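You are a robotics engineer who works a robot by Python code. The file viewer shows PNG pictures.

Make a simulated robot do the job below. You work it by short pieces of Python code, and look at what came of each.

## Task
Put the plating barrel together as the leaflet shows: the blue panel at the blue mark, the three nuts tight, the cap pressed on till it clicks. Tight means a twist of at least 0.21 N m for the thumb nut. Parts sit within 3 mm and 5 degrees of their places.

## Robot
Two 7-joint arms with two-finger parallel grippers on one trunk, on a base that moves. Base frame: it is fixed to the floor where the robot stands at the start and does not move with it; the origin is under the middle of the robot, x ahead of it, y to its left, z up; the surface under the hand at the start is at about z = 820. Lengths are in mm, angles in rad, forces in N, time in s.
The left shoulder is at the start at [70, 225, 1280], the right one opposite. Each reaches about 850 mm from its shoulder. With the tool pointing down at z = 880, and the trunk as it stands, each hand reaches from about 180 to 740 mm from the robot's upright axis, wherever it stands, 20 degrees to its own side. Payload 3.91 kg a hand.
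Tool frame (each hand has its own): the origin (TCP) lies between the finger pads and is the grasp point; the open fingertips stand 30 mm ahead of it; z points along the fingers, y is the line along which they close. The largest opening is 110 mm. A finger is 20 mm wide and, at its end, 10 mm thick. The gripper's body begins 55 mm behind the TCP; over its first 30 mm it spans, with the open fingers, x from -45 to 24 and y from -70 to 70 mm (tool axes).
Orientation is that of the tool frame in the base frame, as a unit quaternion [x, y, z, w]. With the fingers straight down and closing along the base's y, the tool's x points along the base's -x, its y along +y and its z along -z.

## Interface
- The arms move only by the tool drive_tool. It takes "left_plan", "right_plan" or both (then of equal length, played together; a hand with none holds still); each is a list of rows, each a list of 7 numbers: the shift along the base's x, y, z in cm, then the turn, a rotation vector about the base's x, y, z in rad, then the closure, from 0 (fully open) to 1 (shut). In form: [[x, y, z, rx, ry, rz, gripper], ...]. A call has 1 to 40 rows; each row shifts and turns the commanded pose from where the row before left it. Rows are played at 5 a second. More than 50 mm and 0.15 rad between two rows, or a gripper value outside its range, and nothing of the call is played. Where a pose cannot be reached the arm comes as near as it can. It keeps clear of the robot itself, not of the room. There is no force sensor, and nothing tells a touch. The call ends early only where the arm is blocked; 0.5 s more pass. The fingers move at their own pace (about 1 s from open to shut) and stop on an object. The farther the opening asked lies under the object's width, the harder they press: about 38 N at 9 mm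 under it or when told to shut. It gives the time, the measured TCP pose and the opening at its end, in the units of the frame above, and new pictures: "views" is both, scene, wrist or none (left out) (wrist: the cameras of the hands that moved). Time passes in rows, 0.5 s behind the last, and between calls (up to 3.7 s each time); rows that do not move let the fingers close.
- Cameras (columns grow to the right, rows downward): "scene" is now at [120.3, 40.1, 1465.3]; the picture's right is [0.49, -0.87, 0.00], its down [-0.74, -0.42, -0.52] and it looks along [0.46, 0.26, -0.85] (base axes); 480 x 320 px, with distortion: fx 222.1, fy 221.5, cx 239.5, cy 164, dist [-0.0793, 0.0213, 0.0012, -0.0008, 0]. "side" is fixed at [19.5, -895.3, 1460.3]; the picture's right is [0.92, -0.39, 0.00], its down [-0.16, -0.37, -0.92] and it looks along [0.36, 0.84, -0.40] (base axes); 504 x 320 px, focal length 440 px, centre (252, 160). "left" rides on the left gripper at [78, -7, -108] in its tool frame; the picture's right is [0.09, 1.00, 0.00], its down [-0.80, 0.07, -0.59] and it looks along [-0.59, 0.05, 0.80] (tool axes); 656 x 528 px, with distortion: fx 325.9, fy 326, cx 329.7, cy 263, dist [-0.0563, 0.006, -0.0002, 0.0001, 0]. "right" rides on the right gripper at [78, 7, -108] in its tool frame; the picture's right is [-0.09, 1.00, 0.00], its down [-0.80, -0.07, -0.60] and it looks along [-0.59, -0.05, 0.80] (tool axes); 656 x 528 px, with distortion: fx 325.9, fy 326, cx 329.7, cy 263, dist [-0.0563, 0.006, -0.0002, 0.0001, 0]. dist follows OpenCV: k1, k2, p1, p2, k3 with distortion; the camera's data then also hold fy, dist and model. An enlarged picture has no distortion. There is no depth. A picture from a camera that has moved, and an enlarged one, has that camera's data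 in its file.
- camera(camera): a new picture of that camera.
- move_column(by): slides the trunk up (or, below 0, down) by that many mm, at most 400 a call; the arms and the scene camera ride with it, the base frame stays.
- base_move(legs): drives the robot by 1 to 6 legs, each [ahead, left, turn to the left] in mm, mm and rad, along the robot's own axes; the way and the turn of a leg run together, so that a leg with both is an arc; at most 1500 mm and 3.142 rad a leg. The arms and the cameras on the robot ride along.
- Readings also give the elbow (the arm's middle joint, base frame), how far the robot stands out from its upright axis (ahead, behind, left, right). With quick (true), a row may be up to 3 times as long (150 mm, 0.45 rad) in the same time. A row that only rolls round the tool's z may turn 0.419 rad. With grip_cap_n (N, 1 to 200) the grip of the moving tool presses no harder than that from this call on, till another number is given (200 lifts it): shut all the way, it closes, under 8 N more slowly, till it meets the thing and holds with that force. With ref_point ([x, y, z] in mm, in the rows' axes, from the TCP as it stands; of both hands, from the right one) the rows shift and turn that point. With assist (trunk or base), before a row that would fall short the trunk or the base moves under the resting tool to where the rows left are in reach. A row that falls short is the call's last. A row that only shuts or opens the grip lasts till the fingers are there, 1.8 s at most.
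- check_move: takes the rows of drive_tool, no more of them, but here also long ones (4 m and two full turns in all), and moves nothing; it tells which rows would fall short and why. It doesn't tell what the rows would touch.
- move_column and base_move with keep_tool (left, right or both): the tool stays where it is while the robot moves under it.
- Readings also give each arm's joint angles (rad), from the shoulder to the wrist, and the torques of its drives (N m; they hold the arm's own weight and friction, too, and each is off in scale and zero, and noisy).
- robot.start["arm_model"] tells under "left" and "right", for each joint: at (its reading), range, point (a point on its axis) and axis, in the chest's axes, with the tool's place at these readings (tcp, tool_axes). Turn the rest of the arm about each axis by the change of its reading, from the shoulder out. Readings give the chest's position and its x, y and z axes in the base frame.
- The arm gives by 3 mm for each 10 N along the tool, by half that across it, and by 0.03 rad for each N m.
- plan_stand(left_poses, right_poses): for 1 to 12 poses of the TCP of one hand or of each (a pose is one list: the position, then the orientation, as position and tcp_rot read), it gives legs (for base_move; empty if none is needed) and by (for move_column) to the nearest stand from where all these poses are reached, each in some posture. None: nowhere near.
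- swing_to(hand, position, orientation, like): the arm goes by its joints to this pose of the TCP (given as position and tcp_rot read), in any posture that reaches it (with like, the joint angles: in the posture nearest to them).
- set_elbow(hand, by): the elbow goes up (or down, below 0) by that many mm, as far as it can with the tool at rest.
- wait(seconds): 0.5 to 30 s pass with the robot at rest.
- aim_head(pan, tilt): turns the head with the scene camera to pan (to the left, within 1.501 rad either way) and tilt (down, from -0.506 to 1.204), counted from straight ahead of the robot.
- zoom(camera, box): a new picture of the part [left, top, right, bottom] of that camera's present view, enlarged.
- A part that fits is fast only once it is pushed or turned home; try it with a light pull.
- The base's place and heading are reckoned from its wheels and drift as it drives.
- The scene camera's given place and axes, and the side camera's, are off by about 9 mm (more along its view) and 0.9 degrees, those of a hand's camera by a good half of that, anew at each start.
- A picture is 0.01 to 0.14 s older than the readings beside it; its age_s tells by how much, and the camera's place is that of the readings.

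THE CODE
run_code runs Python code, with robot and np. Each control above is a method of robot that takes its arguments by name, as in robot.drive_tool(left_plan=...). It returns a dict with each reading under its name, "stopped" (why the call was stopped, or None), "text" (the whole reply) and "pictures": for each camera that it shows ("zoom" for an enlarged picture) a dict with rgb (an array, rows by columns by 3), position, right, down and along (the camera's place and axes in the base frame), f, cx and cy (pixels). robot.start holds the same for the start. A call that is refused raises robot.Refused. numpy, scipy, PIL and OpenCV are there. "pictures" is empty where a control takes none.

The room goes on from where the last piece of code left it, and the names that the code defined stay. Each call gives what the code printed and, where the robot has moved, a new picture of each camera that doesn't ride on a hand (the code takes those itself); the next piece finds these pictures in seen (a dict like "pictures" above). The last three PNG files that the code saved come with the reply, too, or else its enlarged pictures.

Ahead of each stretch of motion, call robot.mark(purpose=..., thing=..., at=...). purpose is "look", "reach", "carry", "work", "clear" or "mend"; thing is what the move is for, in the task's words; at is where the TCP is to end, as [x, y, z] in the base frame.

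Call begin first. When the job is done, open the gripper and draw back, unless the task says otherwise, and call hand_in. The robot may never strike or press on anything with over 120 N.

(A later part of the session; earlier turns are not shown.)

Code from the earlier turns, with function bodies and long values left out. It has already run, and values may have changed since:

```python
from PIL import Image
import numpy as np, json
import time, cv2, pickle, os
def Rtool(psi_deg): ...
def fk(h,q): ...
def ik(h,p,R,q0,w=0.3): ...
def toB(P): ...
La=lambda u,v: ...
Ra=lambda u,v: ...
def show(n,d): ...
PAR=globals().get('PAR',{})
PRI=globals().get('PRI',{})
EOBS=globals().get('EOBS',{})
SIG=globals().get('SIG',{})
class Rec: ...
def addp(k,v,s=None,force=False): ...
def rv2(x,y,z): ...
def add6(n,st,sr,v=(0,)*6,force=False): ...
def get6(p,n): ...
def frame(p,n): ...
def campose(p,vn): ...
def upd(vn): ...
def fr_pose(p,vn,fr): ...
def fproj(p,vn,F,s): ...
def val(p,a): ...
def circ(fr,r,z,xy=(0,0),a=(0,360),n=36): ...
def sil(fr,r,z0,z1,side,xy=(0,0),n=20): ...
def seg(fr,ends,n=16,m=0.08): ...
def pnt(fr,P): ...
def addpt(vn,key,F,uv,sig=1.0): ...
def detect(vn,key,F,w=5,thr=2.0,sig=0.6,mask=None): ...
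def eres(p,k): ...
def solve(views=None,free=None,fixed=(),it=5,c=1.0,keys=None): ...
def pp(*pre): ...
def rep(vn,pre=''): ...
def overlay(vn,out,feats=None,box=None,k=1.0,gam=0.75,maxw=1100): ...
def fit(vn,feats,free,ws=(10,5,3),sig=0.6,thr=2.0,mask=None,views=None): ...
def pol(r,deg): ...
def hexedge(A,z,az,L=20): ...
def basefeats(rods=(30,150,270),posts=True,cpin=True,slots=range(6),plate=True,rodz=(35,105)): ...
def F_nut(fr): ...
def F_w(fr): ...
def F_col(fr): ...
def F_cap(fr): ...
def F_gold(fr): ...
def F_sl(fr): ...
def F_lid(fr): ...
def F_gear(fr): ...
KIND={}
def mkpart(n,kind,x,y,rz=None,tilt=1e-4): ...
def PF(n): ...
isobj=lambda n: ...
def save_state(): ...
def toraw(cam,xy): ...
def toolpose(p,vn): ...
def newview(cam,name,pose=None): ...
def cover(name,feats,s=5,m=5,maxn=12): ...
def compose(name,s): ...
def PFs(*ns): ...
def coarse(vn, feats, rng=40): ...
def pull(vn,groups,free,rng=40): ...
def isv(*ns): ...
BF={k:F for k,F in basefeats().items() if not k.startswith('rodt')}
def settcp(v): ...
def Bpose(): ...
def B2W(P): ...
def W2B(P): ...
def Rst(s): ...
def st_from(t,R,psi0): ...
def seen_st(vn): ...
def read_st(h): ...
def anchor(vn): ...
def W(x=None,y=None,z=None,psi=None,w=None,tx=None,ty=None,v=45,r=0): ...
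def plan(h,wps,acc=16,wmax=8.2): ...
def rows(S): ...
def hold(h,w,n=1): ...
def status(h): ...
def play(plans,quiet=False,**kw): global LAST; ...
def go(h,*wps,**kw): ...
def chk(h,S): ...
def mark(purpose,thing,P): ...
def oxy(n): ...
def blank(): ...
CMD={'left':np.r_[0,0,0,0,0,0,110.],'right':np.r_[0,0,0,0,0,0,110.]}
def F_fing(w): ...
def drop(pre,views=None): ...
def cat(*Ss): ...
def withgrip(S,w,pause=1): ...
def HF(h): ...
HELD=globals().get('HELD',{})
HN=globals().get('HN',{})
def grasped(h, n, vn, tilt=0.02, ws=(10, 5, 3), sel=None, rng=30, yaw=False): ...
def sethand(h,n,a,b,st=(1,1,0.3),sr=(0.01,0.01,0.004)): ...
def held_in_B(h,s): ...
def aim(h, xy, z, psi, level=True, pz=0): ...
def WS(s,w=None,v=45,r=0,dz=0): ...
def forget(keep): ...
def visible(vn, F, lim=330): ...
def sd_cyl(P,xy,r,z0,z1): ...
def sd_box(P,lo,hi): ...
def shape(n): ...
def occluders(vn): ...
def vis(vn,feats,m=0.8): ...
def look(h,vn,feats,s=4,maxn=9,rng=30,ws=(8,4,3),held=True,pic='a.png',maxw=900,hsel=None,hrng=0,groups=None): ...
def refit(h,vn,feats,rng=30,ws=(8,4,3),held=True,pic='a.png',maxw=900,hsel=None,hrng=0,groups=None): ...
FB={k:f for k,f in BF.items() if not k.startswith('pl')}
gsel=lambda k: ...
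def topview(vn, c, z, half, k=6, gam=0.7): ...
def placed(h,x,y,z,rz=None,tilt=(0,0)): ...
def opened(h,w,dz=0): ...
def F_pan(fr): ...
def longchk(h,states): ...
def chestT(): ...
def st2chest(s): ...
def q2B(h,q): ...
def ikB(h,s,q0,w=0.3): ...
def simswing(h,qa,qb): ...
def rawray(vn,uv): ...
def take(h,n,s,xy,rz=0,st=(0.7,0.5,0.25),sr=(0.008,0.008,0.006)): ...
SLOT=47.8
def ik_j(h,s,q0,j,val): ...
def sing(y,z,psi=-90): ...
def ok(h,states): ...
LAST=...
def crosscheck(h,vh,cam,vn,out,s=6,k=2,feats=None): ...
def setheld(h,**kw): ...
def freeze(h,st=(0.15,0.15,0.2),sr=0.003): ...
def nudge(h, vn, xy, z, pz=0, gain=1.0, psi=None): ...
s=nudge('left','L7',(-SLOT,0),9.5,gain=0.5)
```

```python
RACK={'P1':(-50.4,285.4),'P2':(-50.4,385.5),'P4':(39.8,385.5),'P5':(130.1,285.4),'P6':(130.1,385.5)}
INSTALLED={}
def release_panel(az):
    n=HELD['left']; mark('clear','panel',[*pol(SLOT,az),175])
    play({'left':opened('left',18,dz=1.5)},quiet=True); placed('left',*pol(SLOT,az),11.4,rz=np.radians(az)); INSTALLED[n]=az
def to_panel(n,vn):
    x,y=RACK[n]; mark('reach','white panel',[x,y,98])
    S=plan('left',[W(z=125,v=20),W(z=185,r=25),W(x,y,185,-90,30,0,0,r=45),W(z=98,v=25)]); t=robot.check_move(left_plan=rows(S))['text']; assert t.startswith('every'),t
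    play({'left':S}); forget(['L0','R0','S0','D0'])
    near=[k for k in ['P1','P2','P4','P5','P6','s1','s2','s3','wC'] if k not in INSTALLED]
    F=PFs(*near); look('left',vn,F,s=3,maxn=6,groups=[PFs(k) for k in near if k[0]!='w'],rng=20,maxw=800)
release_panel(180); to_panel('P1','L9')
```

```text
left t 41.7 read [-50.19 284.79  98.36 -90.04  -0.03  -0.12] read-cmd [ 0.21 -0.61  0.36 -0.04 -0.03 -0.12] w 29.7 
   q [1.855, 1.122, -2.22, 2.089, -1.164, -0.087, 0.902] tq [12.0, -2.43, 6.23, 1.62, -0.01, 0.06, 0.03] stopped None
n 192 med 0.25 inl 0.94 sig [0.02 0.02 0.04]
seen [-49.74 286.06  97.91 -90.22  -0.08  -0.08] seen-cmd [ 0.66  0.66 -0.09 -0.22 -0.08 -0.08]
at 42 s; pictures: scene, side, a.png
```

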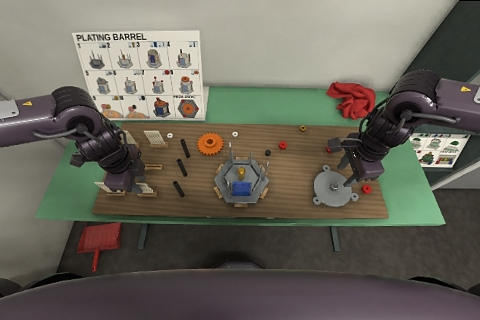

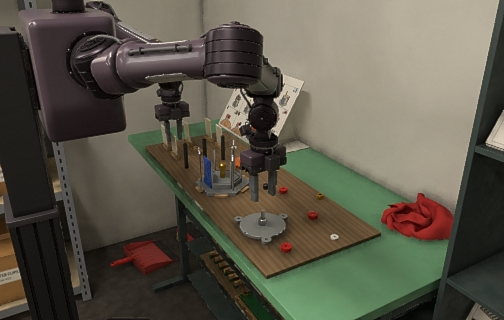

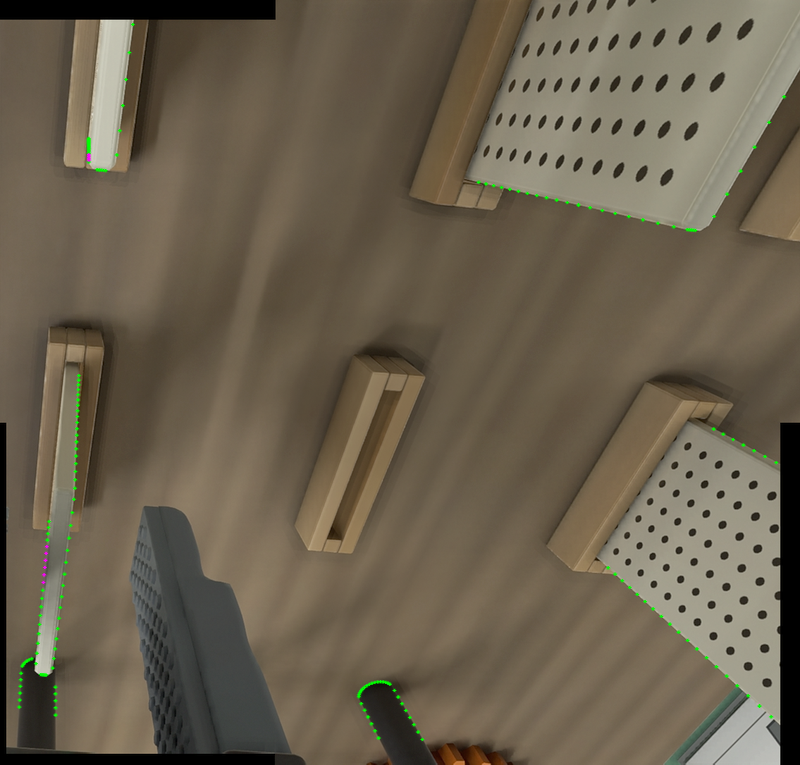

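```python
def fixedlook(cam,vn,feats,extra={},s=6,ref=None,maxn=6):
    v=newview(cam,vn,'D0' if cam=='side' else None)
    if cam=='scene' and ref: add6(vn,2,0.004,[PAR[ref+'.'+a] for a in['x','y','z','rx','ry','rz']],force=True); upd(vn)
    Fs=vis(vn,feats); cover(vn,{**Fs,**extra},s,m=6,maxn=maxn)
    if cam=='scene':
        pull(vn,[Fs],isv(vn),25); fit(vn,Fs,isv(vn),ws=(4,2.5))
FR={k:f for k,f in BF.items() if k.startswith(('rod','post','pl','wo'))}
fixedlook('side','D1',FR,PFs('P3')); fixedlook('scene','S2',FR,PFs('P3'))
for w in(6,3):
    for vn in('D1','S2'):
        for k,f in vis(vn,PF('P3')).items(): detect(vn,k,f,w)
    PRI['oP3.ry']=(0,0.05); solve(['D1','S2'],isv('oP3'),keys=lambda k:k[1].startswith('P3'))
pp('oP3','S2')
def sbs(ims,out):
    H=max(i.shape[0] for i in ims); Image.fromarray(np.hstack([np.pad(i,((0,H-i.shape[0]),(0,0),(0,0))) for i in ims])).save(out)
sbs([overlay('D1','a.png',k=1.4),overlay('S2','a.png',k=1.4)],'a.png')
```

```text
oP3 x=-48.84(0.32) y=-0.10(0.19) z=11.68(0.17) rx=0.36d(0.21) ry=0.88d(0.22) rz=180.22d(0.47)
S2 x=0.29(1.57) y=5.89(0.55) z=7.27(1.19) rx=-0.41d(0.05) ry=-0.20d(0.16) rz=0.51d(0.04)
at 42 s; pictures: a.png
```

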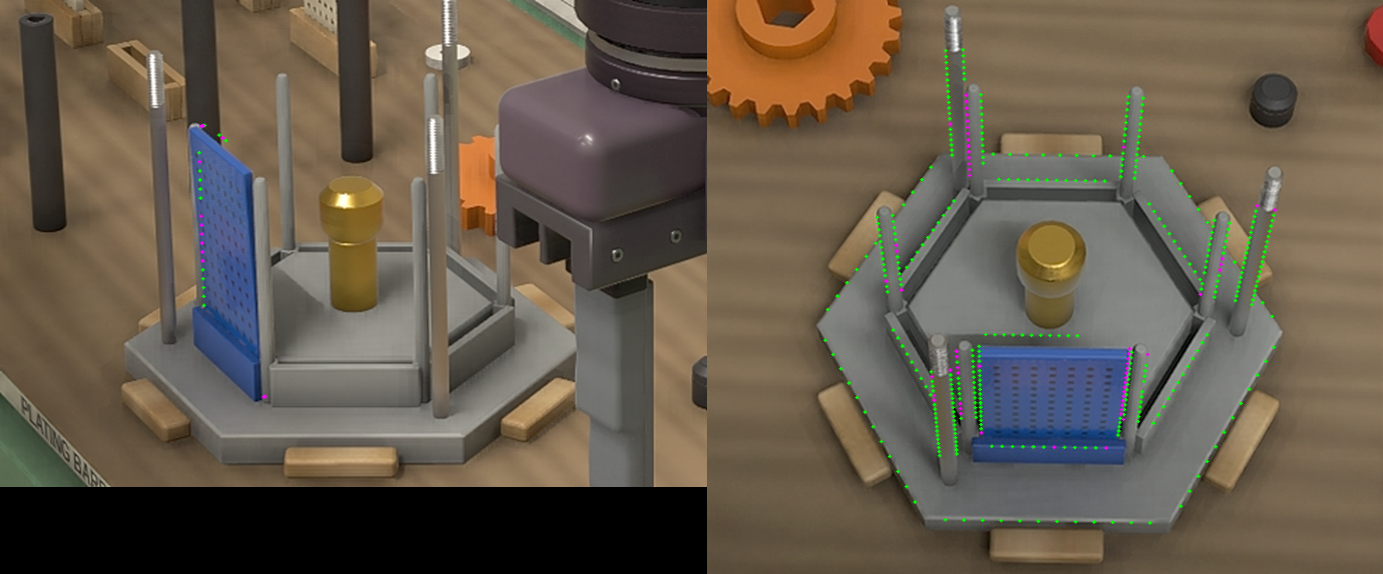

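```python
def fitpanel(n,views,az,verbose=True):
    best=None; nrm=np.array(pol(1,az))
    for lean in(-3,-1.5,0,1.5,3):
        t=np.radians(lean)*np.array([-nrm[1],nrm[0]]); r0=SLOT-lean*0.14
        add6('o'+n,(0.4,0.4,0.3),(0.02,0.02,0.01),(*pol(r0,az),11.4,t[0],t[1],np.radians(az)),force=True)
        for w in(4,2.5):
            drop(n+'_')
            for vn in views:
                for k,f in vis(vn,PF(n)).items(): detect(vn,k,f,w,thr=4)
            if not any(k[1].startswith(n+'_') for k in EOBS): break
            solve(views,isv('o'+n),it=3,keys=lambda k:k[1].startswith(n+'_'))
        ks=[k for k in EOBS if k[1].startswith(n+'_')]
        sc=sum((np.abs(eres(PAR,k))<0.7).sum() for k in ks)
        if best is None or sc>best[0]: best=(sc,{k:PAR[k] for k in PAR if k.startswith('o'+n+'.')},{k:EOBS[k] for k in ks})
    drop(n+'_'); PAR.update(best[1]); EOBS.update(best[2])
    a,b=frame(PAR,'o'+n); top=a+b[:,2]*90; tn=np.array([-nrm[1],nrm[0]])
    print(n,az,'score',best[0],'foot r %.1f t %.1f z %.1f'%(a[:2]@nrm,a[:2]@tn,a[2]),'top r %.1f t %.1f'%(top[:2]@nrm,top[:2]@tn),'lean %.1f'%np.degrees(b[:2,2]@nrm))
fitpanel('P3',['D1','S2'],180)
sbs([overlay('D1','a.png',k=1.4),overlay('S2','a.png',k=1.4)],'a.png')
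```

```text
P3 180 score 86 foot r 47.7 t 0.0 z 12.7 top r 52.0 t 0.9 lean 2.8
at 42 s; pictures: a.png
```

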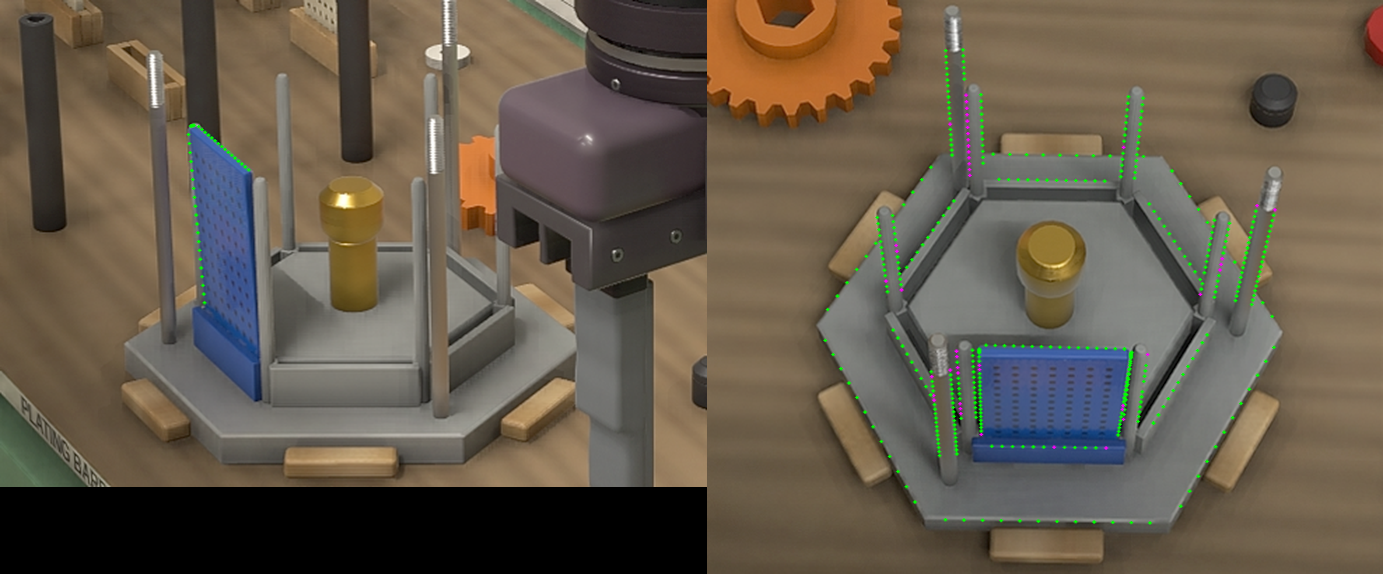

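```python
PSI={0:-90,180:-90,60:-30,240:-30,120:-150,300:-150}
def slotxy(az,r=None): return np.array(pol(r or SLOT,az))
def slot_err(h,vn,az):
    a,b=held_in_B(h,seen_st(vn)); n=np.array(pol(1,az)); t=np.array([-n[1],n[0]]); yaw=(np.degrees(np.arctan2(b[1,0],b[0,0]))-az+90)%180-90
    print('slot err: r %.2f t %.2f z %.2f yaw %.2f'%(a[:2]@n-SLOT,a[:2]@t,a[2],yaw)); return yaw
def carry_panel(n,az,vg,vn):
    anchor(vg); x,y=RACK[n]; s=CMD['left'].copy()
    play({'left':opened('left',0)},quiet=True,grip_cap_n=35); print('w',LAST['left_grip_width']); assert 1.5<LAST['left_grip_width']<4.5
    take('left',n,s,(s[0],PAR['o'+n+'.y']),sr=(0.008,0.003,0.006)); drop(n+'_')
    mark('carry','white panel to its slot',[*slotxy(az),109])
    s=aim('left',slotxy(az),108,PSI[az]-(np.degrees(PAR[HN['left']+'.rz'])-90))
    S=plan('left',[W(z=120,v=14),W(z=250,r=35),WS(s,dz=44,r=28),WS(s,v=20)]); t=robot.check_move(left_plan=rows(S))['text']; assert t.startswith('every'),t
    play({'left':S}); look('left',vn,FB,maxn=8,maxw=800); slot_err('left',vn,az)
carry_panel('P1',240,'L9','L10')
```

```text
seen [-49.74 286.06  97.91 -90.22  -0.08  -0.08] seen-cmd [ 0.66  0.66 -0.09 -0.22 -0.08 -0.08] seen-read [ 0.45  1.27 -0.46 -0.19 -0.05  0.04]
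w 2.6
hP1 x=0.49(0.00) y=-0.14(0.00) z=-97.91(0.00) rx=-0.08d(0.00) ry=0.08d(0.00) rz=90.22d(0.00)
left t 47.1 read [-23.2  -40.54 204.74 -30.06   0.16  -0.14] read-cmd [ 1.24  0.55 -1.17  0.16  0.13 -0.03] w 2.6 
   q [1.96, 0.082, -1.901, 1.752, -1.215, 0.323, 2.705] tq [16.34, 3.09, 6.66, -0.98, 0.08, -0.03, -0.06] stopped None
hP1 x=-0.09(0.09) y=-0.05(0.04) z=-97.91(0.25) rx=-0.17d(0.04) ry=0.18d(0.16) rz=90.49d(0.13)
L10 held_e0+-:5/0.1/0.1 held_e1--:16/-0.5/0.5 held_e1++:4/-0.2/0.2 held_e2++:24/-1.1/1.5
part foot [-24.27 -41.75 107.82] tilt [0.16 0.08] yaw 60.17
n 375 med 0.23 inl 0.89 sig [0.1  0.07 0.12]
seen [-24.46 -42.11 205.73 -30.32   0.21  -0.17] seen-cmd [-0.02 -1.02 -0.17 -0.1   0.18 -0.06]
slot err: r 0.49 t -0.14 z 107.82 yaw 0.17
at 47 s; pictures: scene, side, a.png
```

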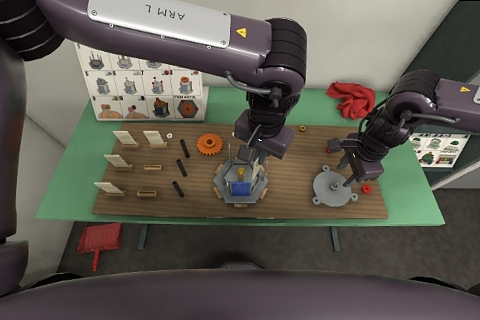

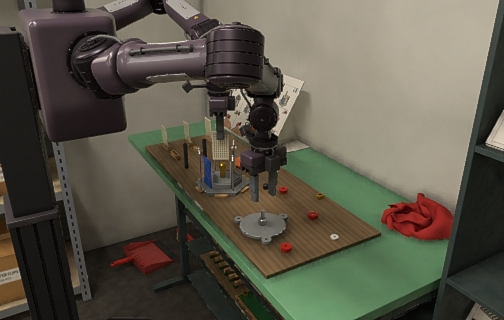

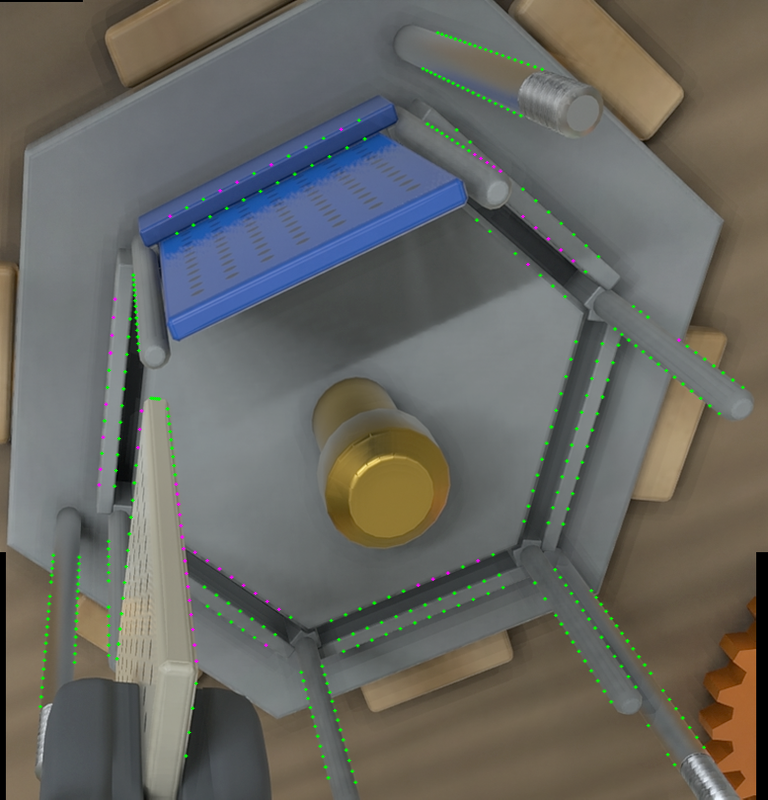

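```python
def lower_panel(az,vprev,vn):
    yaw=slot_err('left',vprev,az); freeze('left'); anchor(vprev)
    s=aim('left',slotxy(az),34,CMD['left'][3]-yaw)
    go('left',WS(s,dz=62,v=12),WS(s,v=18),quiet=True)
    look('left',vn,FB,maxn=6,pic=None,held=False); slot_err('left',vn,az)
def enter_panel(az,vprev,vn):
    s=nudge('left',vprev,slotxy(az),30); mark('work','white panel into its slot',[*slotxy(az),109])
    go('left',WS(s,v=4),WS(s,dz=-7.5,v=4),quiet=True)
    look('left',vn,FB,maxn=6,pic=None,held=False); slot_err('left',vn,az)
lower_panel(240,'L10','L11'); enter_panel(240,'L11','L12')
```

```text
slot err: r 0.49 t -0.14 z 107.82 yaw 0.17
seen [-24.46 -42.11 205.73 -30.32   0.21  -0.17] seen-cmd [-0.02 -1.02 -0.17 -0.1   0.18 -0.06] seen-read [-1.26 -1.57  0.99 -0.26  0.04 -0.02]
n 281 med 0.3 inl 0.88 sig [0.05 0.05 0.11]
seen [-24.39 -41.53 131.25 -30.28   0.23  -0.14] seen-cmd [-0.17 -0.04 -0.66  0.22  0.17  0.1 ]
slot err: r -0.05 t -0.43 z 33.34 yaw 0.22
nudge [ 0.34 -0.26 -3.34]
n 262 med 0.43 inl 0.84 sig [0.05 0.04 0.14]
seen [-24.32 -41.65 121.88 -30.27   0.09  -0.06] seen-cmd [-0.27  0.14  1.47  0.01 -0.14  0.08]
slot err: r 0.29 t -0.31 z 23.97 yaw 0.22
at 50 s; pictures: scene, side, z.png
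```

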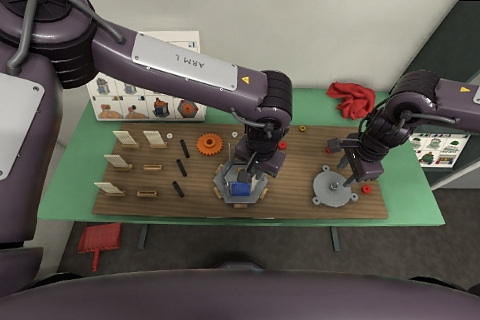

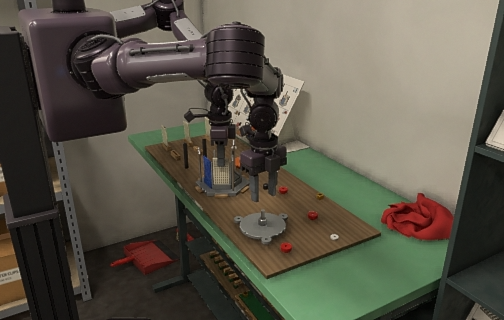

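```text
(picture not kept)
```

```python
def seat_panel(az,vprev,vn,lean=1.0,pic=None):
    CMD['left'][:6]=seen_st(vprev); s=CMD['left'][:6].copy(); n=np.array(pol(1,az))
    a,b=held_in_B('left',s); s[4:6]+=(lean-np.degrees(b[:2,2]@n))*np.array([-n[1],n[0]])
    a2,_=held_in_B('left',s); tgt=(a[:2]+slotxy(az,SLOT-0.1))/2; s[:2]+=tgt-a2[:2]; s[2]+=10.0-a2[2]
    go('left',WS(s,v=6),quiet=True)
    look('left',vn,FB,maxn=6,pic=pic,held=False); slot_err('left',vn,az)
seat_panel(240,'L12','L13',pic='a.png')
```

```text
n 255 med 0.42 inl 0.87 sig [0.04 0.04 0.12]
seen [-24.92 -42.77 109.35 -30.24   0.8   -0.5 ] seen-cmd [ 0.08  0.35  1.45  0.03 -0.21  0.09]
slot err: r 0.14 t -0.23 z 11.45 yaw 0.25
at 51 s; pictures: scene, side, a.png
```

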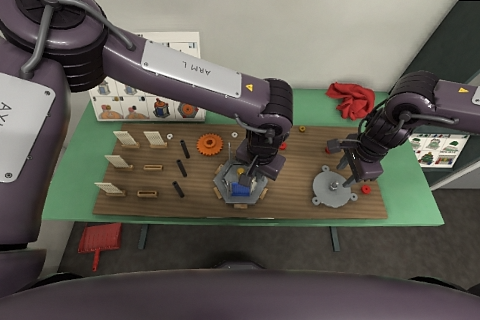

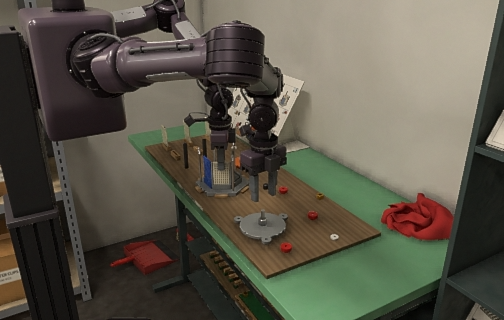

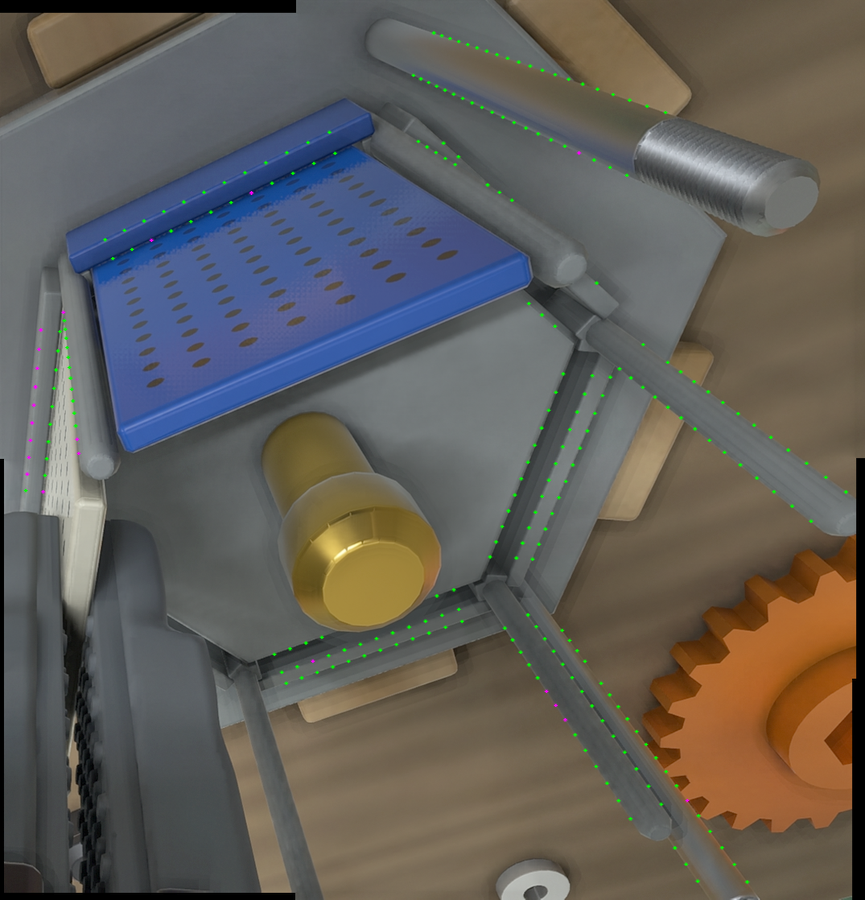

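```python
def check_panels(ns,k,out='b.png'):
    fixedlook('side','Dp',FR,PFs(*ns),maxn=2); fixedlook('scene','Sp',FR,PFs(*ns),ref='S2',maxn=2)
    for n in ns: fitpanel(n,['Dp','Sp'],INSTALLED[n])
    sbs([overlay('Dp',out,k=1.2),overlay('Sp',out,k=1.2)],out); drop('',['Dp','Sp'])
release_panel(240); to_panel('P2','L14'); os.remove('a.png'); check_panels(['P1'],0)
```

```text
left t 55.9 read [-49.75 385.49  97.13 -89.71  -0.26  -0.03] read-cmd [ 0.65 -0.01 -0.87  0.29 -0.26 -0.03] w 29.7 
   q [1.909, 1.381, -2.25, 1.955, -1.218, -0.066, 0.539] tq [10.25, -4.11, 6.57, 1.76, 0.07, -0.04, -0.02] stopped None
n 152 med 0.34 inl 0.89 sig [0.04 0.06 0.06]
seen [-50.21 387.18  96.8  -89.8   -0.41  -0.02] seen-cmd [ 0.19  1.68 -1.2   0.2  -0.41 -0.02]
P1 240 score 81 foot r 47.9 t -0.5 z 12.0 top r 48.0 t -0.6 lean 0.1
at 56 s; pictures: scene, side, b.png
```

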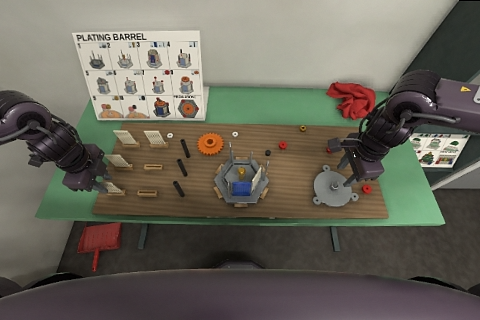

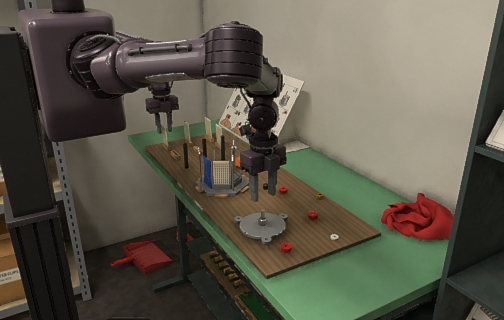

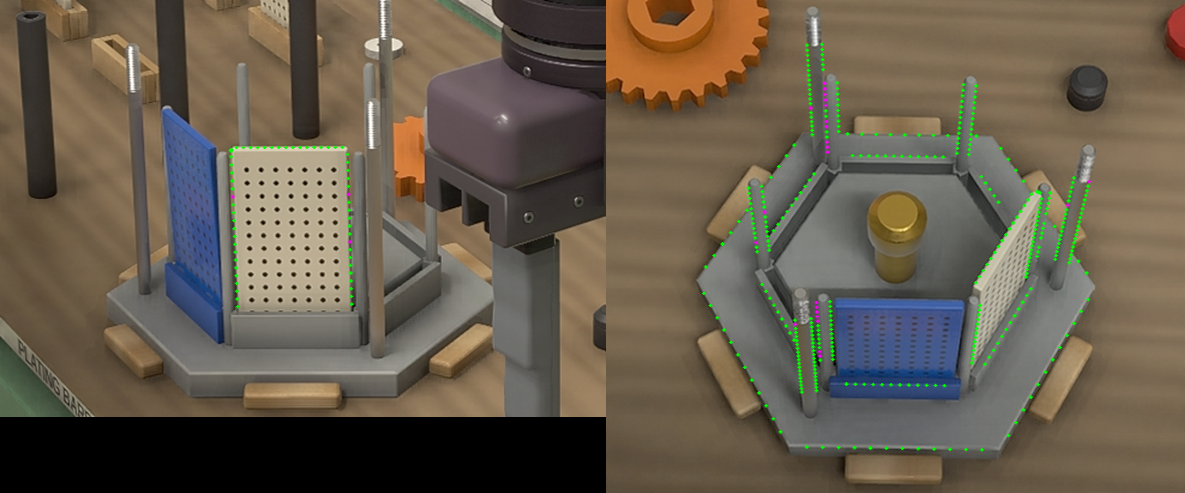

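```python
carry_panel('P2',300,'L14','L15')
```

```text
seen [-50.21 387.18  96.8  -89.8   -0.41  -0.02] seen-cmd [ 0.19  1.68 -1.2   0.2  -0.41 -0.02] seen-read [-0.47  1.69 -0.33 -0.08 -0.15  0.01]
w 3.0
hP2 x=1.07(0.00) y=-0.04(0.00) z=-96.81(0.00) rx=-0.02d(0.00) ry=0.41d(0.00) rz=89.80d(0.00)
Traceback (most recent call last):
  File "code58", line 2, in <module>
    carry_panel('P2',300,'L14','L15')
    ~~~~~~~~~~~^^^^^^^^^^^^^^^^^^^^^^
  File "code54", line 13, in carry_panel
    S=plan('left',[W(z=120,v=14),W(z=250,r=35),WS(s,dz=44,r=28),WS(s,v=20)]); t=robot.check_move(left_plan=rows(S))['text']; assert t.startswith('every'),t
                                                                                                                                    ~~~~~~~~~~~~^^^^^^^^^
AssertionError: left hand would fall short: row 6 (row 6: joint 3, 5 at its end (1 is at the shoulder); short by 31.0 mm and 0.017 rad; another posture of the arm reaches the last pose; with assist the robot looks for a place from which the rows are in reach)
at 57 s; pictures: scene, side
```

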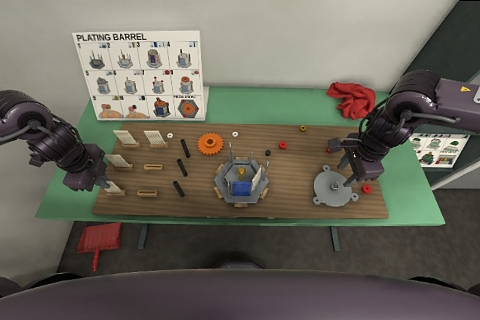

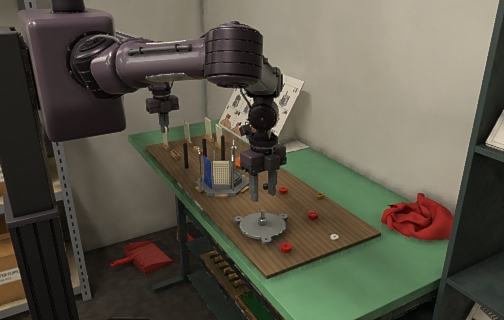

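```python
def carry2(az,vn,vias):
    s=aim('left',slotxy(az),108,PSI[az]-(np.degrees(PAR[HN['left']+'.rz'])-90))
    S=plan('left',vias+[WS(s,dz=44,r=28),WS(s,v=20)]); t=robot.check_move(left_plan=rows(S))['text']; assert t.startswith('every'),t
    print(S[:,:4].round(0).tolist())
    play({'left':S}); look('left',vn,FB,maxn=8,maxw=800); slot_err('left',vn,az)
carry2(300,'L15',[W(z=120,v=14),W(z=150,r=20),W(-40,255,245,-105,r=40)])
```

```text
[[-50.0, 387.0, 97.0, -90.0], [-50.0, 387.0, 104.0, -90.0], [-50.0, 387.0, 118.0, -90.0], [-50.0, 387.0, 136.0, -90.0], [-49.0, 377.0, 157.0, -91.0], [-47.0, 351.0, 176.0, -94.0], [-45.0, 317.0, 200.0, -98.0], [-42.0, 283.0, 225.0, -102.0], [-38.0, 252.0, 241.0, -106.0], [-32.0, 218.0, 245.0, -111.0], [-23.0, 176.0, 246.0, -117.0], [-13.0, 134.0, 247.0, -123.0], [-4.0, 93.0, 247.0, -130.0], [5.0, 51.0, 248.0, -136.0], [14.0, 10.0, 248.0, -142.0], [21.0, -23.0, 248.0, -147.0], [25.0, -39.0, 232.0, -150.0], [25.0, -41.0, 212.0, -150.0], [25.0, -41.0, 205.0, -150.0]]
left t 61.5 read [  26.1   -43.36  204.61 -149.54   -0.18    0.24] read-cmd [ 0.67 -2.85 -0.2   0.25  0.05 -0.11] w 3.0 
   q [2.018, 0.017, -2.035, 1.585, -1.107, 0.44, 0.522] tq [17.63, 3.63, 6.34, -1.9, 0.09, 0.05, -0.06] stopped None
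hP2 x=-0.65(0.08) y=0.05(0.04) z=-96.86(0.25) rx=0.06d(0.04) ry=0.44d(0.12) rz=89.86d(0.11)
L15 held_e0+-:5/0.0/0.0 held_e1--:16/0.0/0.1 held_e1++:4/-0.0/0.1 held_e2++:24/0.1/0.1
part foot [ 26.65 -43.89 107.54] tilt [ 0.21 -0.13] yaw -59.79
n 340 med 0.41 inl 0.76 sig [0.12 0.06 0.14]
seen [  26.54  -44.24  204.4  -149.65    0.04    0.28] seen-cmd [ 1.11 -3.73 -0.4   0.14  0.27 -0.07]
slot err: r 3.53 t 1.14 z 107.54 yaw 0.21
at 62 s; pictures: scene, side, a.png
```

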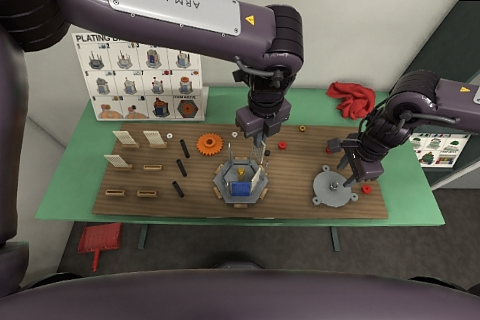

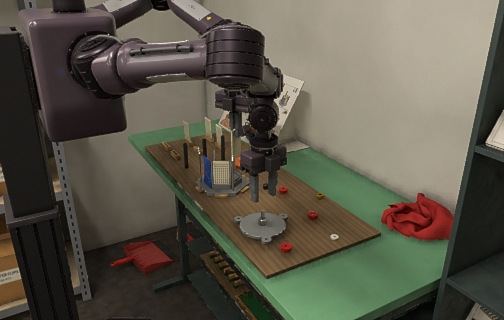

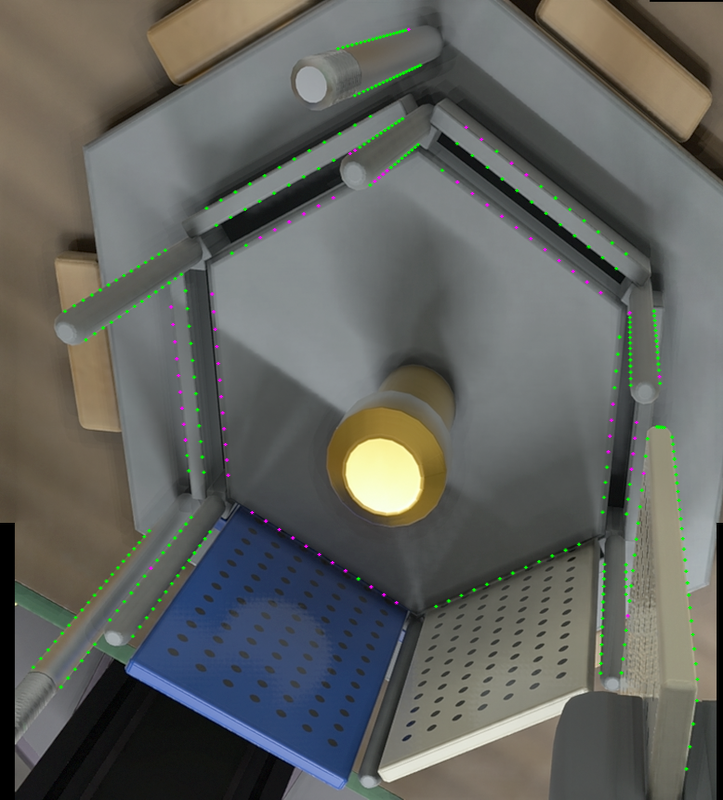

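```python
rep('L14'); print([round(SIG['L14.'+a],3) for a in 'xyz'])
def cross(h,vh,out='b.png',cams=('side','scene'),ws=(5,3),sr=0.02):
    a,b=held_in_B(h,seen_st(vh)); z=b[:,2]; ax=np.cross([0,0,1],z); Y=rv2(*ax).T@b
    add6('x',(2,2,2),(sr,sr,0.003),[*a,ax[0],ax[1],np.arctan2(Y[1,0],Y[0,0])],force=True); pp('x')
    Fx={'x_'+k:f for k,f in KIND[HELD[h]]('B:x').items()}; vs=[]
    for cam in cams:
        vn='Dp' if cam=='side' else 'Sp'; fixedlook(cam,vn,FR,Fx,ref='S2',maxn=3); vs.append(vn)
    for w in ws:
        for vn in vs:
            for k,f in vis(vn,Fx).items(): detect(vn,k,f,w,thr=4)
        solve(vs,isv('x'),keys=lambda k:k[1].startswith('x_'))
    pp('x'); [rep(vn,'x_') for vn in vs]; sbs([overlay(vn,out,k=1.3) for vn in vs],out); drop('',vs)
cross('left','L15'); overlay('L14','a.png',maxw=700);
```

```text
L14 P4_e0-+:5/-0.0/0.0 P4_e1++:16/0.1/0.1 P4_e2--:19/0.4/0.4 P4_e2++:19/-0.3/0.3 P5_e2++:9/-0.1/0.1 P6_e2--:19/-0.2/0.3 P6_e2++:6/1.2/1.2
[0.035, 0.061, 0.064]
x x=26.65(0.00) y=-43.89(0.00) z=107.54(0.00) rx=0.21d(0.00) ry=-0.13d(0.00) rz=-59.79d(0.00)
x x=26.30(0.12) y=-44.07(0.08) z=107.64(0.09) rx=0.26d(0.10) ry=-0.29d(0.14) rz=-59.95d(0.12)
Dp x_e1-+:7/0.4/0.4 x_e1+-:13/0.1/0.2 x_e2--:20/-0.8/0.8 x_e2++:19/-0.4/0.5
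Sp x_e0--:5/-0.2/0.2 x_e0++:4/-2.7/2.7 x_e1--:16/0.3/0.3 x_e1++:8/0.3/0.4 x_e2-+:10/-0.8/0.8 x_e2+-:24/0.1/0.1
at 62 s; pictures: b.png, a.png
```

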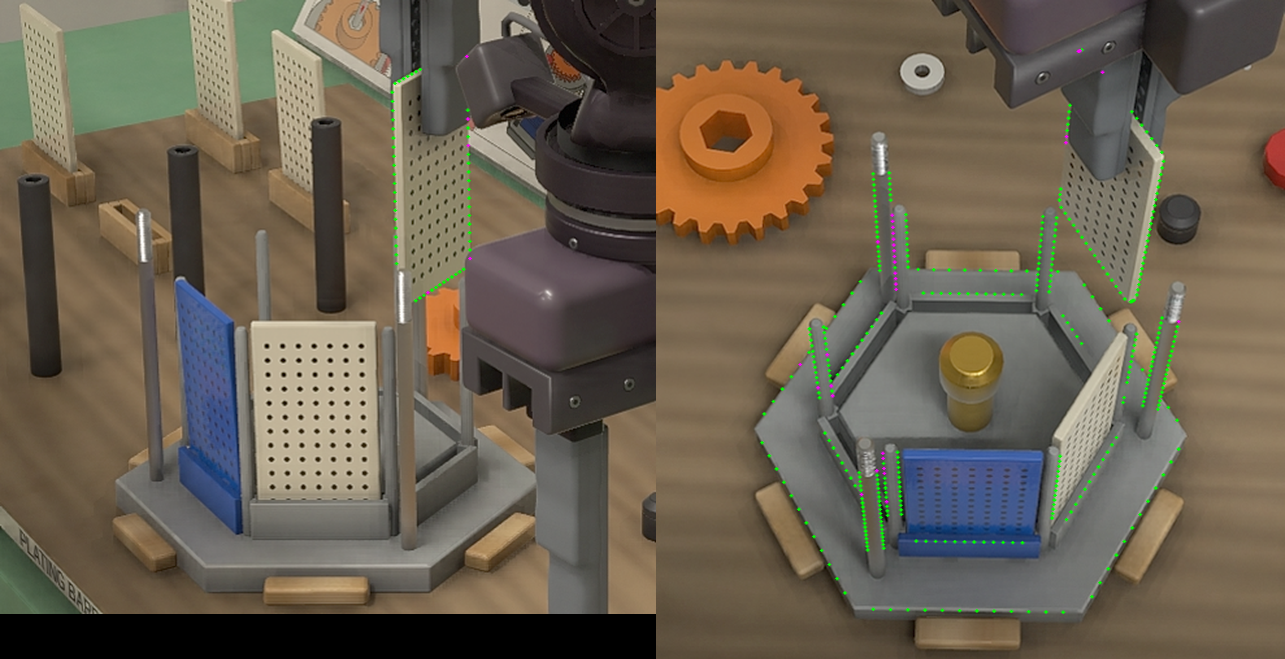

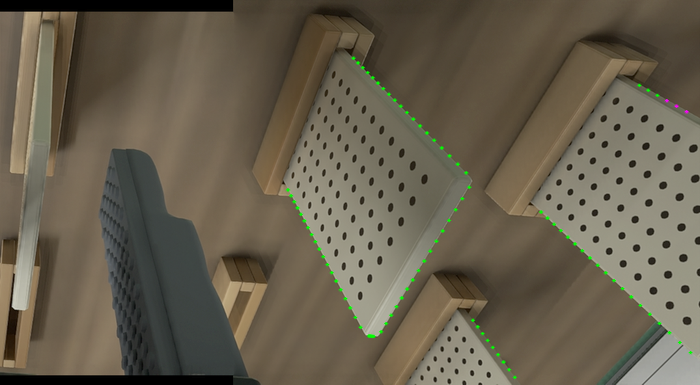

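```python
setheld('left',x=PAR['hP2.x']+0.15)
lower_panel(300,'L15','L16'); enter_panel(300,'L16','L17')
```

```text
slot err: r 3.53 t 0.99 z 107.54 yaw 0.21
seen [  26.54  -44.24  204.4  -149.65    0.04    0.28] seen-cmd [ 1.11 -3.73 -0.4   0.14  0.27 -0.07] seen-read [ 0.44 -0.88 -0.21 -0.11  0.22  0.04]
n 286 med 0.49 inl 0.8 sig [0.06 0.03 0.12]
seen [  23.89  -39.79  131.21 -150.16    0.13    0.29] seen-cmd [-0.25  1.54  0.35 -0.29  0.29 -0.12]
slot err: r -1.78 t 0.97 z 34.35 yaw -0.29
nudge [ 0.05 -2.02 -4.35]
n 294 med 0.5 inl 0.76 sig [0.04 0.02 0.09]
seen [  23.61  -41.52  119.3  -150.1    -0.08    0.27] seen-cmd [-0.33  0.29 -0.06  0.06 -0.21 -0.03]
slot err: r -0.09 t -0.28 z 22.44 yaw -0.23
at 64 s; pictures: scene, side, z.png
```

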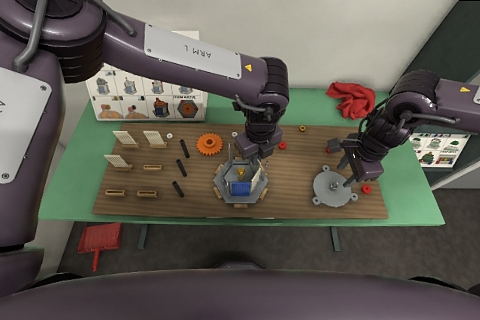

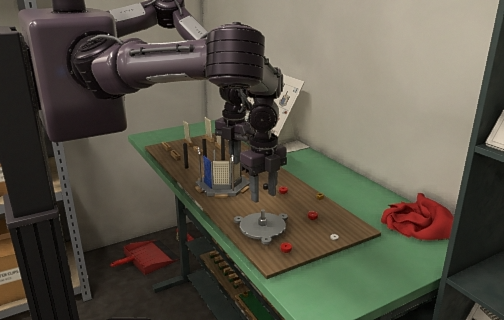

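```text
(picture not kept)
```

```python
seat_panel(300,'L17','L18',lean=0.7)
zf=held_in_B('left',seen_st('L18'))[0][2]; assert 10.8<zf<12.6
def to_panel(n,vn):
    x,y=RACK[n]; mark('reach','white panel',[x,y,98])
    S=plan('left',[W(z=125,v=20),W(z=185,r=25),W(x,y,185,-90,30,0,0,r=45),W(z=98,v=25)]); t=robot.check_move(left_plan=rows(S))['text']; assert t.startswith('every'),t
    play({'left':S}); forget(['L0','R0','S0','D0'])
    near=[k for k in ['P4','P5','P6','s1','s2','s3','wC','gear'] if k not in INSTALLED]
    F={**PFs(*near),**RF}; look('left',vn,F,s=3,maxn=9,groups=[PFs(k) for k in near if k[0]!='w'],rng=20,maxw=800); rep(vn,'P')
RF={}
release_panel(300); to_panel('P4','L19'); check_panels(['P2'],0)
```

```text
n 280 med 0.44 inl 0.76 sig [0.03 0.02 0.09]
seen [  24.45  -42.52  109.54 -150.15    0.49    0.78] seen-cmd [ 0.13 -0.04  2.69 -0.06 -0.04  0.16]
slot err: r -0.08 t -0.31 z 12.69 yaw -0.29
Traceback (most recent call last):
  File "code62", line 3, in <module>
    zf=held_in_B('left',seen_st('L18'))[0][2]; assert 10.8<zf<12.6
                                                      ^^^^^^^^^^^^
AssertionError
at 65 s; pictures: scene, side, z.png
```

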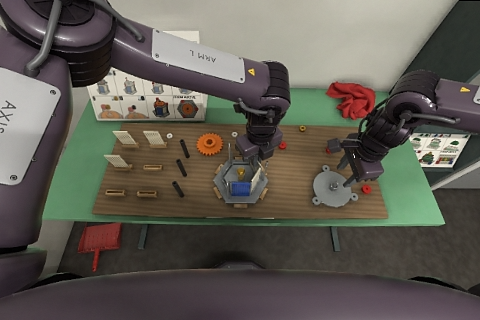

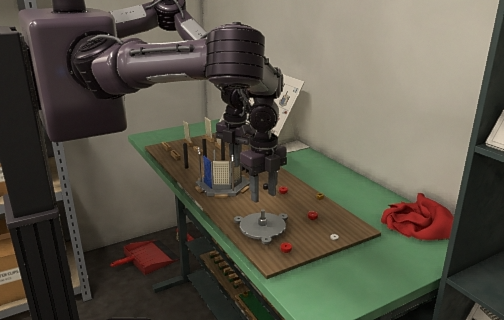

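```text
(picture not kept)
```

```python
cross('left','L18')
for k,f in vis('Dp',PF('P1')).items(): detect('Dp',k,f,3)
rep('Dp','P1'); pp('oP1'); drop('',['Dp'])
```

```text
x x=23.60(0.12) y=-41.48(0.08) z=12.69(0.09) rx=0.65d(0.10) ry=0.37d(0.14) rz=-60.29d(0.12)
x x=22.32(0.29) y=-41.58(0.24) z=12.43(0.22) rx=0.09d(0.26) ry=1.70d(0.33) rz=-60.48d(0.15)
Dp x_e2--:3/1.3/1.3 x_e1-+:2/0.0/0.2 x_e2++:18/-0.4/0.8
Sp x_e1++:8/0.1/0.1 x_e2-+:12/-0.1/0.1
Dp P1_e0-+:5/0.6/0.6 P1_e1-+:16/0.3/0.3 P1_e2-+:20/1.0/1.0 P1_e2+-:20/-0.4/0.4
oP1 x=-24.36(0.20) y=-41.28(0.23) z=12.03(0.12) rx=0.01d(0.17) ry=-0.12d(0.17) rz=239.92d(0.28)
at 65 s; pictures: b.png
```

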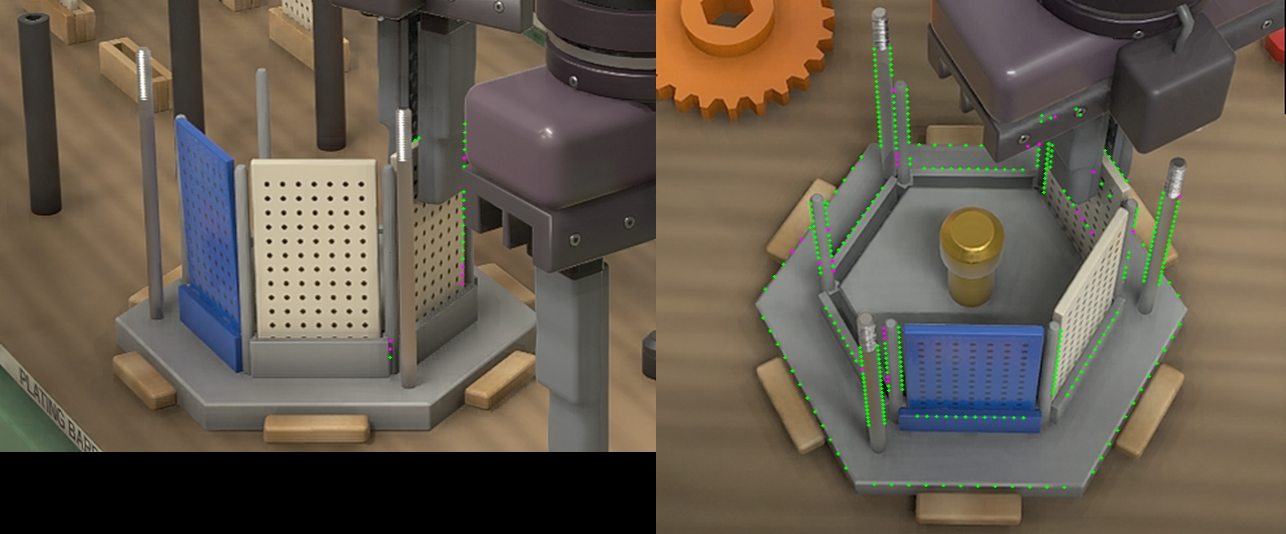

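```python
def to_panel(n,vn):
    x,y=RACK[n]; mark('reach','white panel',[x,y,98])
    S=plan('left',[W(z=125,v=20),W(z=185,r=25),W(x,y,185,-90,30,0,0,r=45),W(z=98,v=25)]); t=robot.check_move(left_plan=rows(S))['text']; assert t.startswith('every'),t
    play({'left':S}); forget(['L0','R0','S0','D0'])
    near=[k for k in ['P4','P5','P6','s1','s2','s3','wC','gear'] if k not in INSTALLED]
    F=PFs(*near); look('left',vn,F,s=3,maxn=9,groups=[PFs(k) for k in near if k[0]!='w'],rng=20,maxw=800); rep(vn,'P')
def release_panel(az):
    n=HELD['left']; mark('clear','panel',[*pol(SLOT,az),175])
    play({'left':opened('left',18,dz=2.0)},quiet=True); placed('left',*pol(SLOT,az),12,rz=np.radians(az)); INSTALLED[n]=az
release_panel(300); to_panel('P4','L19'); check_panels(['P2'],0)
```

```text
left t 70.5 read [ 37.99 386.13  97.47 -90.2   -0.35  -0.1 ] read-cmd [-1.81  0.63 -0.53 -0.2  -0.35 -0.1 ] w 30.0 
   q [1.831, 1.087, -2.217, 1.635, -1.143, 0.096, 0.522] tq [14.32, -3.23, 6.82, 0.37, -0.03, 0.03, -0.03] stopped None
n 141 med 0.25 inl 0.94 sig [0.03 0.05 0.06]
seen [ 39.14 386.08  97.54 -90.21  -0.32   0.07] seen-cmd [-0.66  0.58 -0.46 -0.21 -0.32  0.07]
L19 P4_e0-+:5/-0.2/0.2 P4_e1++:16/0.8/1.0 P4_e2--:19/0.1/0.1 P4_e2++:19/0.2/0.2 P6_e0-+:5/0.2/0.2 P6_e1++:16/0.2/0.5 P6_e2--:19/-0.5/0.5 P6_e2++:19/0.2/0.2
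P2 300 score 63 foot r 48.0 t -0.1 z 11.9 top r 51.2 t -0.9 lean 2.0
at 70 s; pictures: scene, side, a.png, b.png
```

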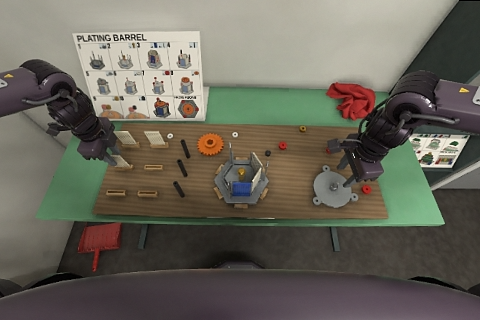

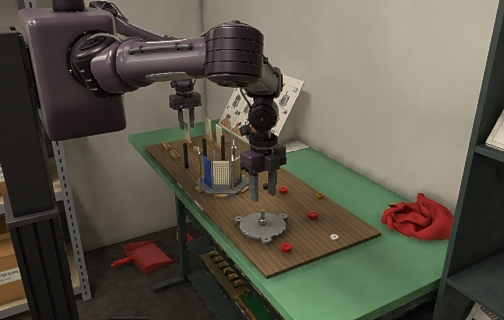

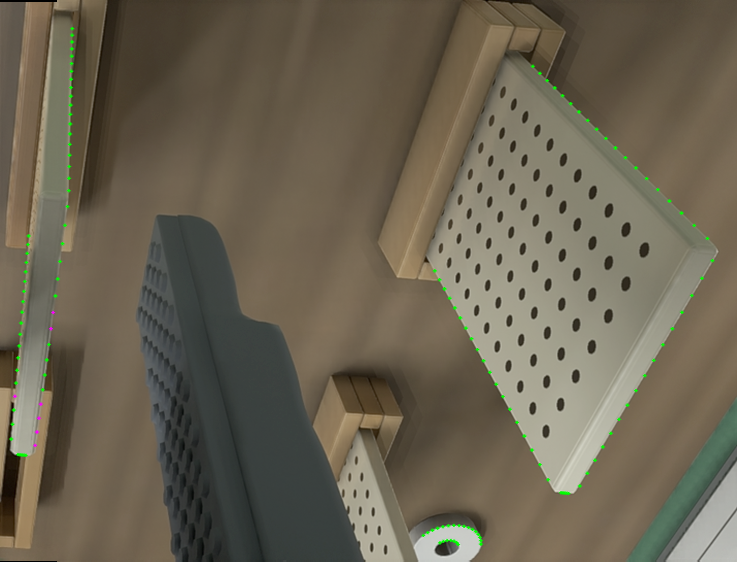

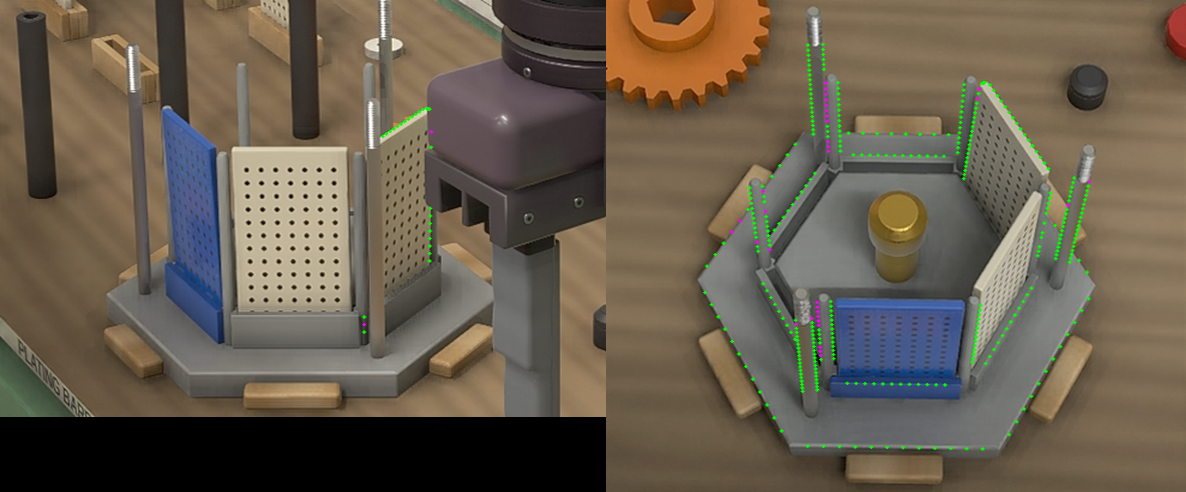

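```python
SLOT=47.9
def grip_panel(n,vg):
    anchor(vg); s=CMD['left'].copy()
    play({'left':opened('left',0)},quiet=True,grip_cap_n=35); print('w',LAST['left_grip_width']); assert 1.5<LAST['left_grip_width']<4.5
    take('left',n,s,(s[0],PAR['o'+n+'.y']),sr=(0.008,0.003,0.006)); drop(n+'_')
def carry2(az,vn,vias):
    mark('carry','white panel to its slot',[*slotxy(az),109])
    s=aim('left',slotxy(az),108,PSI[az]-(np.degrees(PAR[HN['left']+'.rz'])-90))
    S=plan('left',vias+[WS(s,dz=44,r=28),WS(s,v=20)]); t=robot.check_move(left_plan=rows(S))['text']; assert t.startswith('every'),t
    play({'left':S}); look('left',vn,FB,maxn=8,maxw=700); slot_err('left',vn,az)
grip_panel('P4','L19')
carry2(0,'L20',[W(z=120,v=14),W(z=150,r=20),W(42,255,245,r=40)])
```

```text
seen [ 39.14 386.08  97.54 -90.21  -0.32   0.07] seen-cmd [-0.66  0.58 -0.46 -0.21 -0.32  0.07] seen-read [ 1.14 -0.05  0.07 -0.01  0.03  0.18]
w 2.6
hP4 x=0.00(0.00) y=0.12(0.00) z=-97.54(0.00) rx=0.07d(0.00) ry=0.32d(0.00) rz=90.21d(0.00)
left t 75.7 read [ 47.58  -0.72 204.88 -90.2   -0.26  -0.03] read-cmd [-0.32 -1.27 -0.66  0.01  0.06 -0.1 ] w 2.6 
   q [1.988, 0.14, -2.028, 1.595, -1.159, 0.4, 1.436] tq [18.32, 2.71, 6.05, -1.77, 0.08, 0.0, -0.07] stopped None
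hP4 x=-0.97(0.08) y=0.03(0.04) z=-97.57(0.25) rx=0.03d(0.04) ry=0.26d(0.12) rz=89.93d(0.11)
L20 held_e0+-:5/0.0/0.0 held_e1--:16/0.2/0.2 held_e1++:4/0.0/0.0 held_e2++:24/0.3/0.3
part foot [ 47.88  -0.23 107.86] tilt [0.06 0.1 ] yaw -0.4
n 311 med 0.33 inl 0.79 sig [0.08 0.09 0.17]
seen [ 48.06  -0.86 205.44 -90.32  -0.2    0.13] seen-cmd [ 0.16 -1.41 -0.1  -0.12  0.12  0.05]
slot err: r -0.02 t -0.23 z 107.86 yaw -0.40
at 76 s; pictures: scene, side, a.png
```

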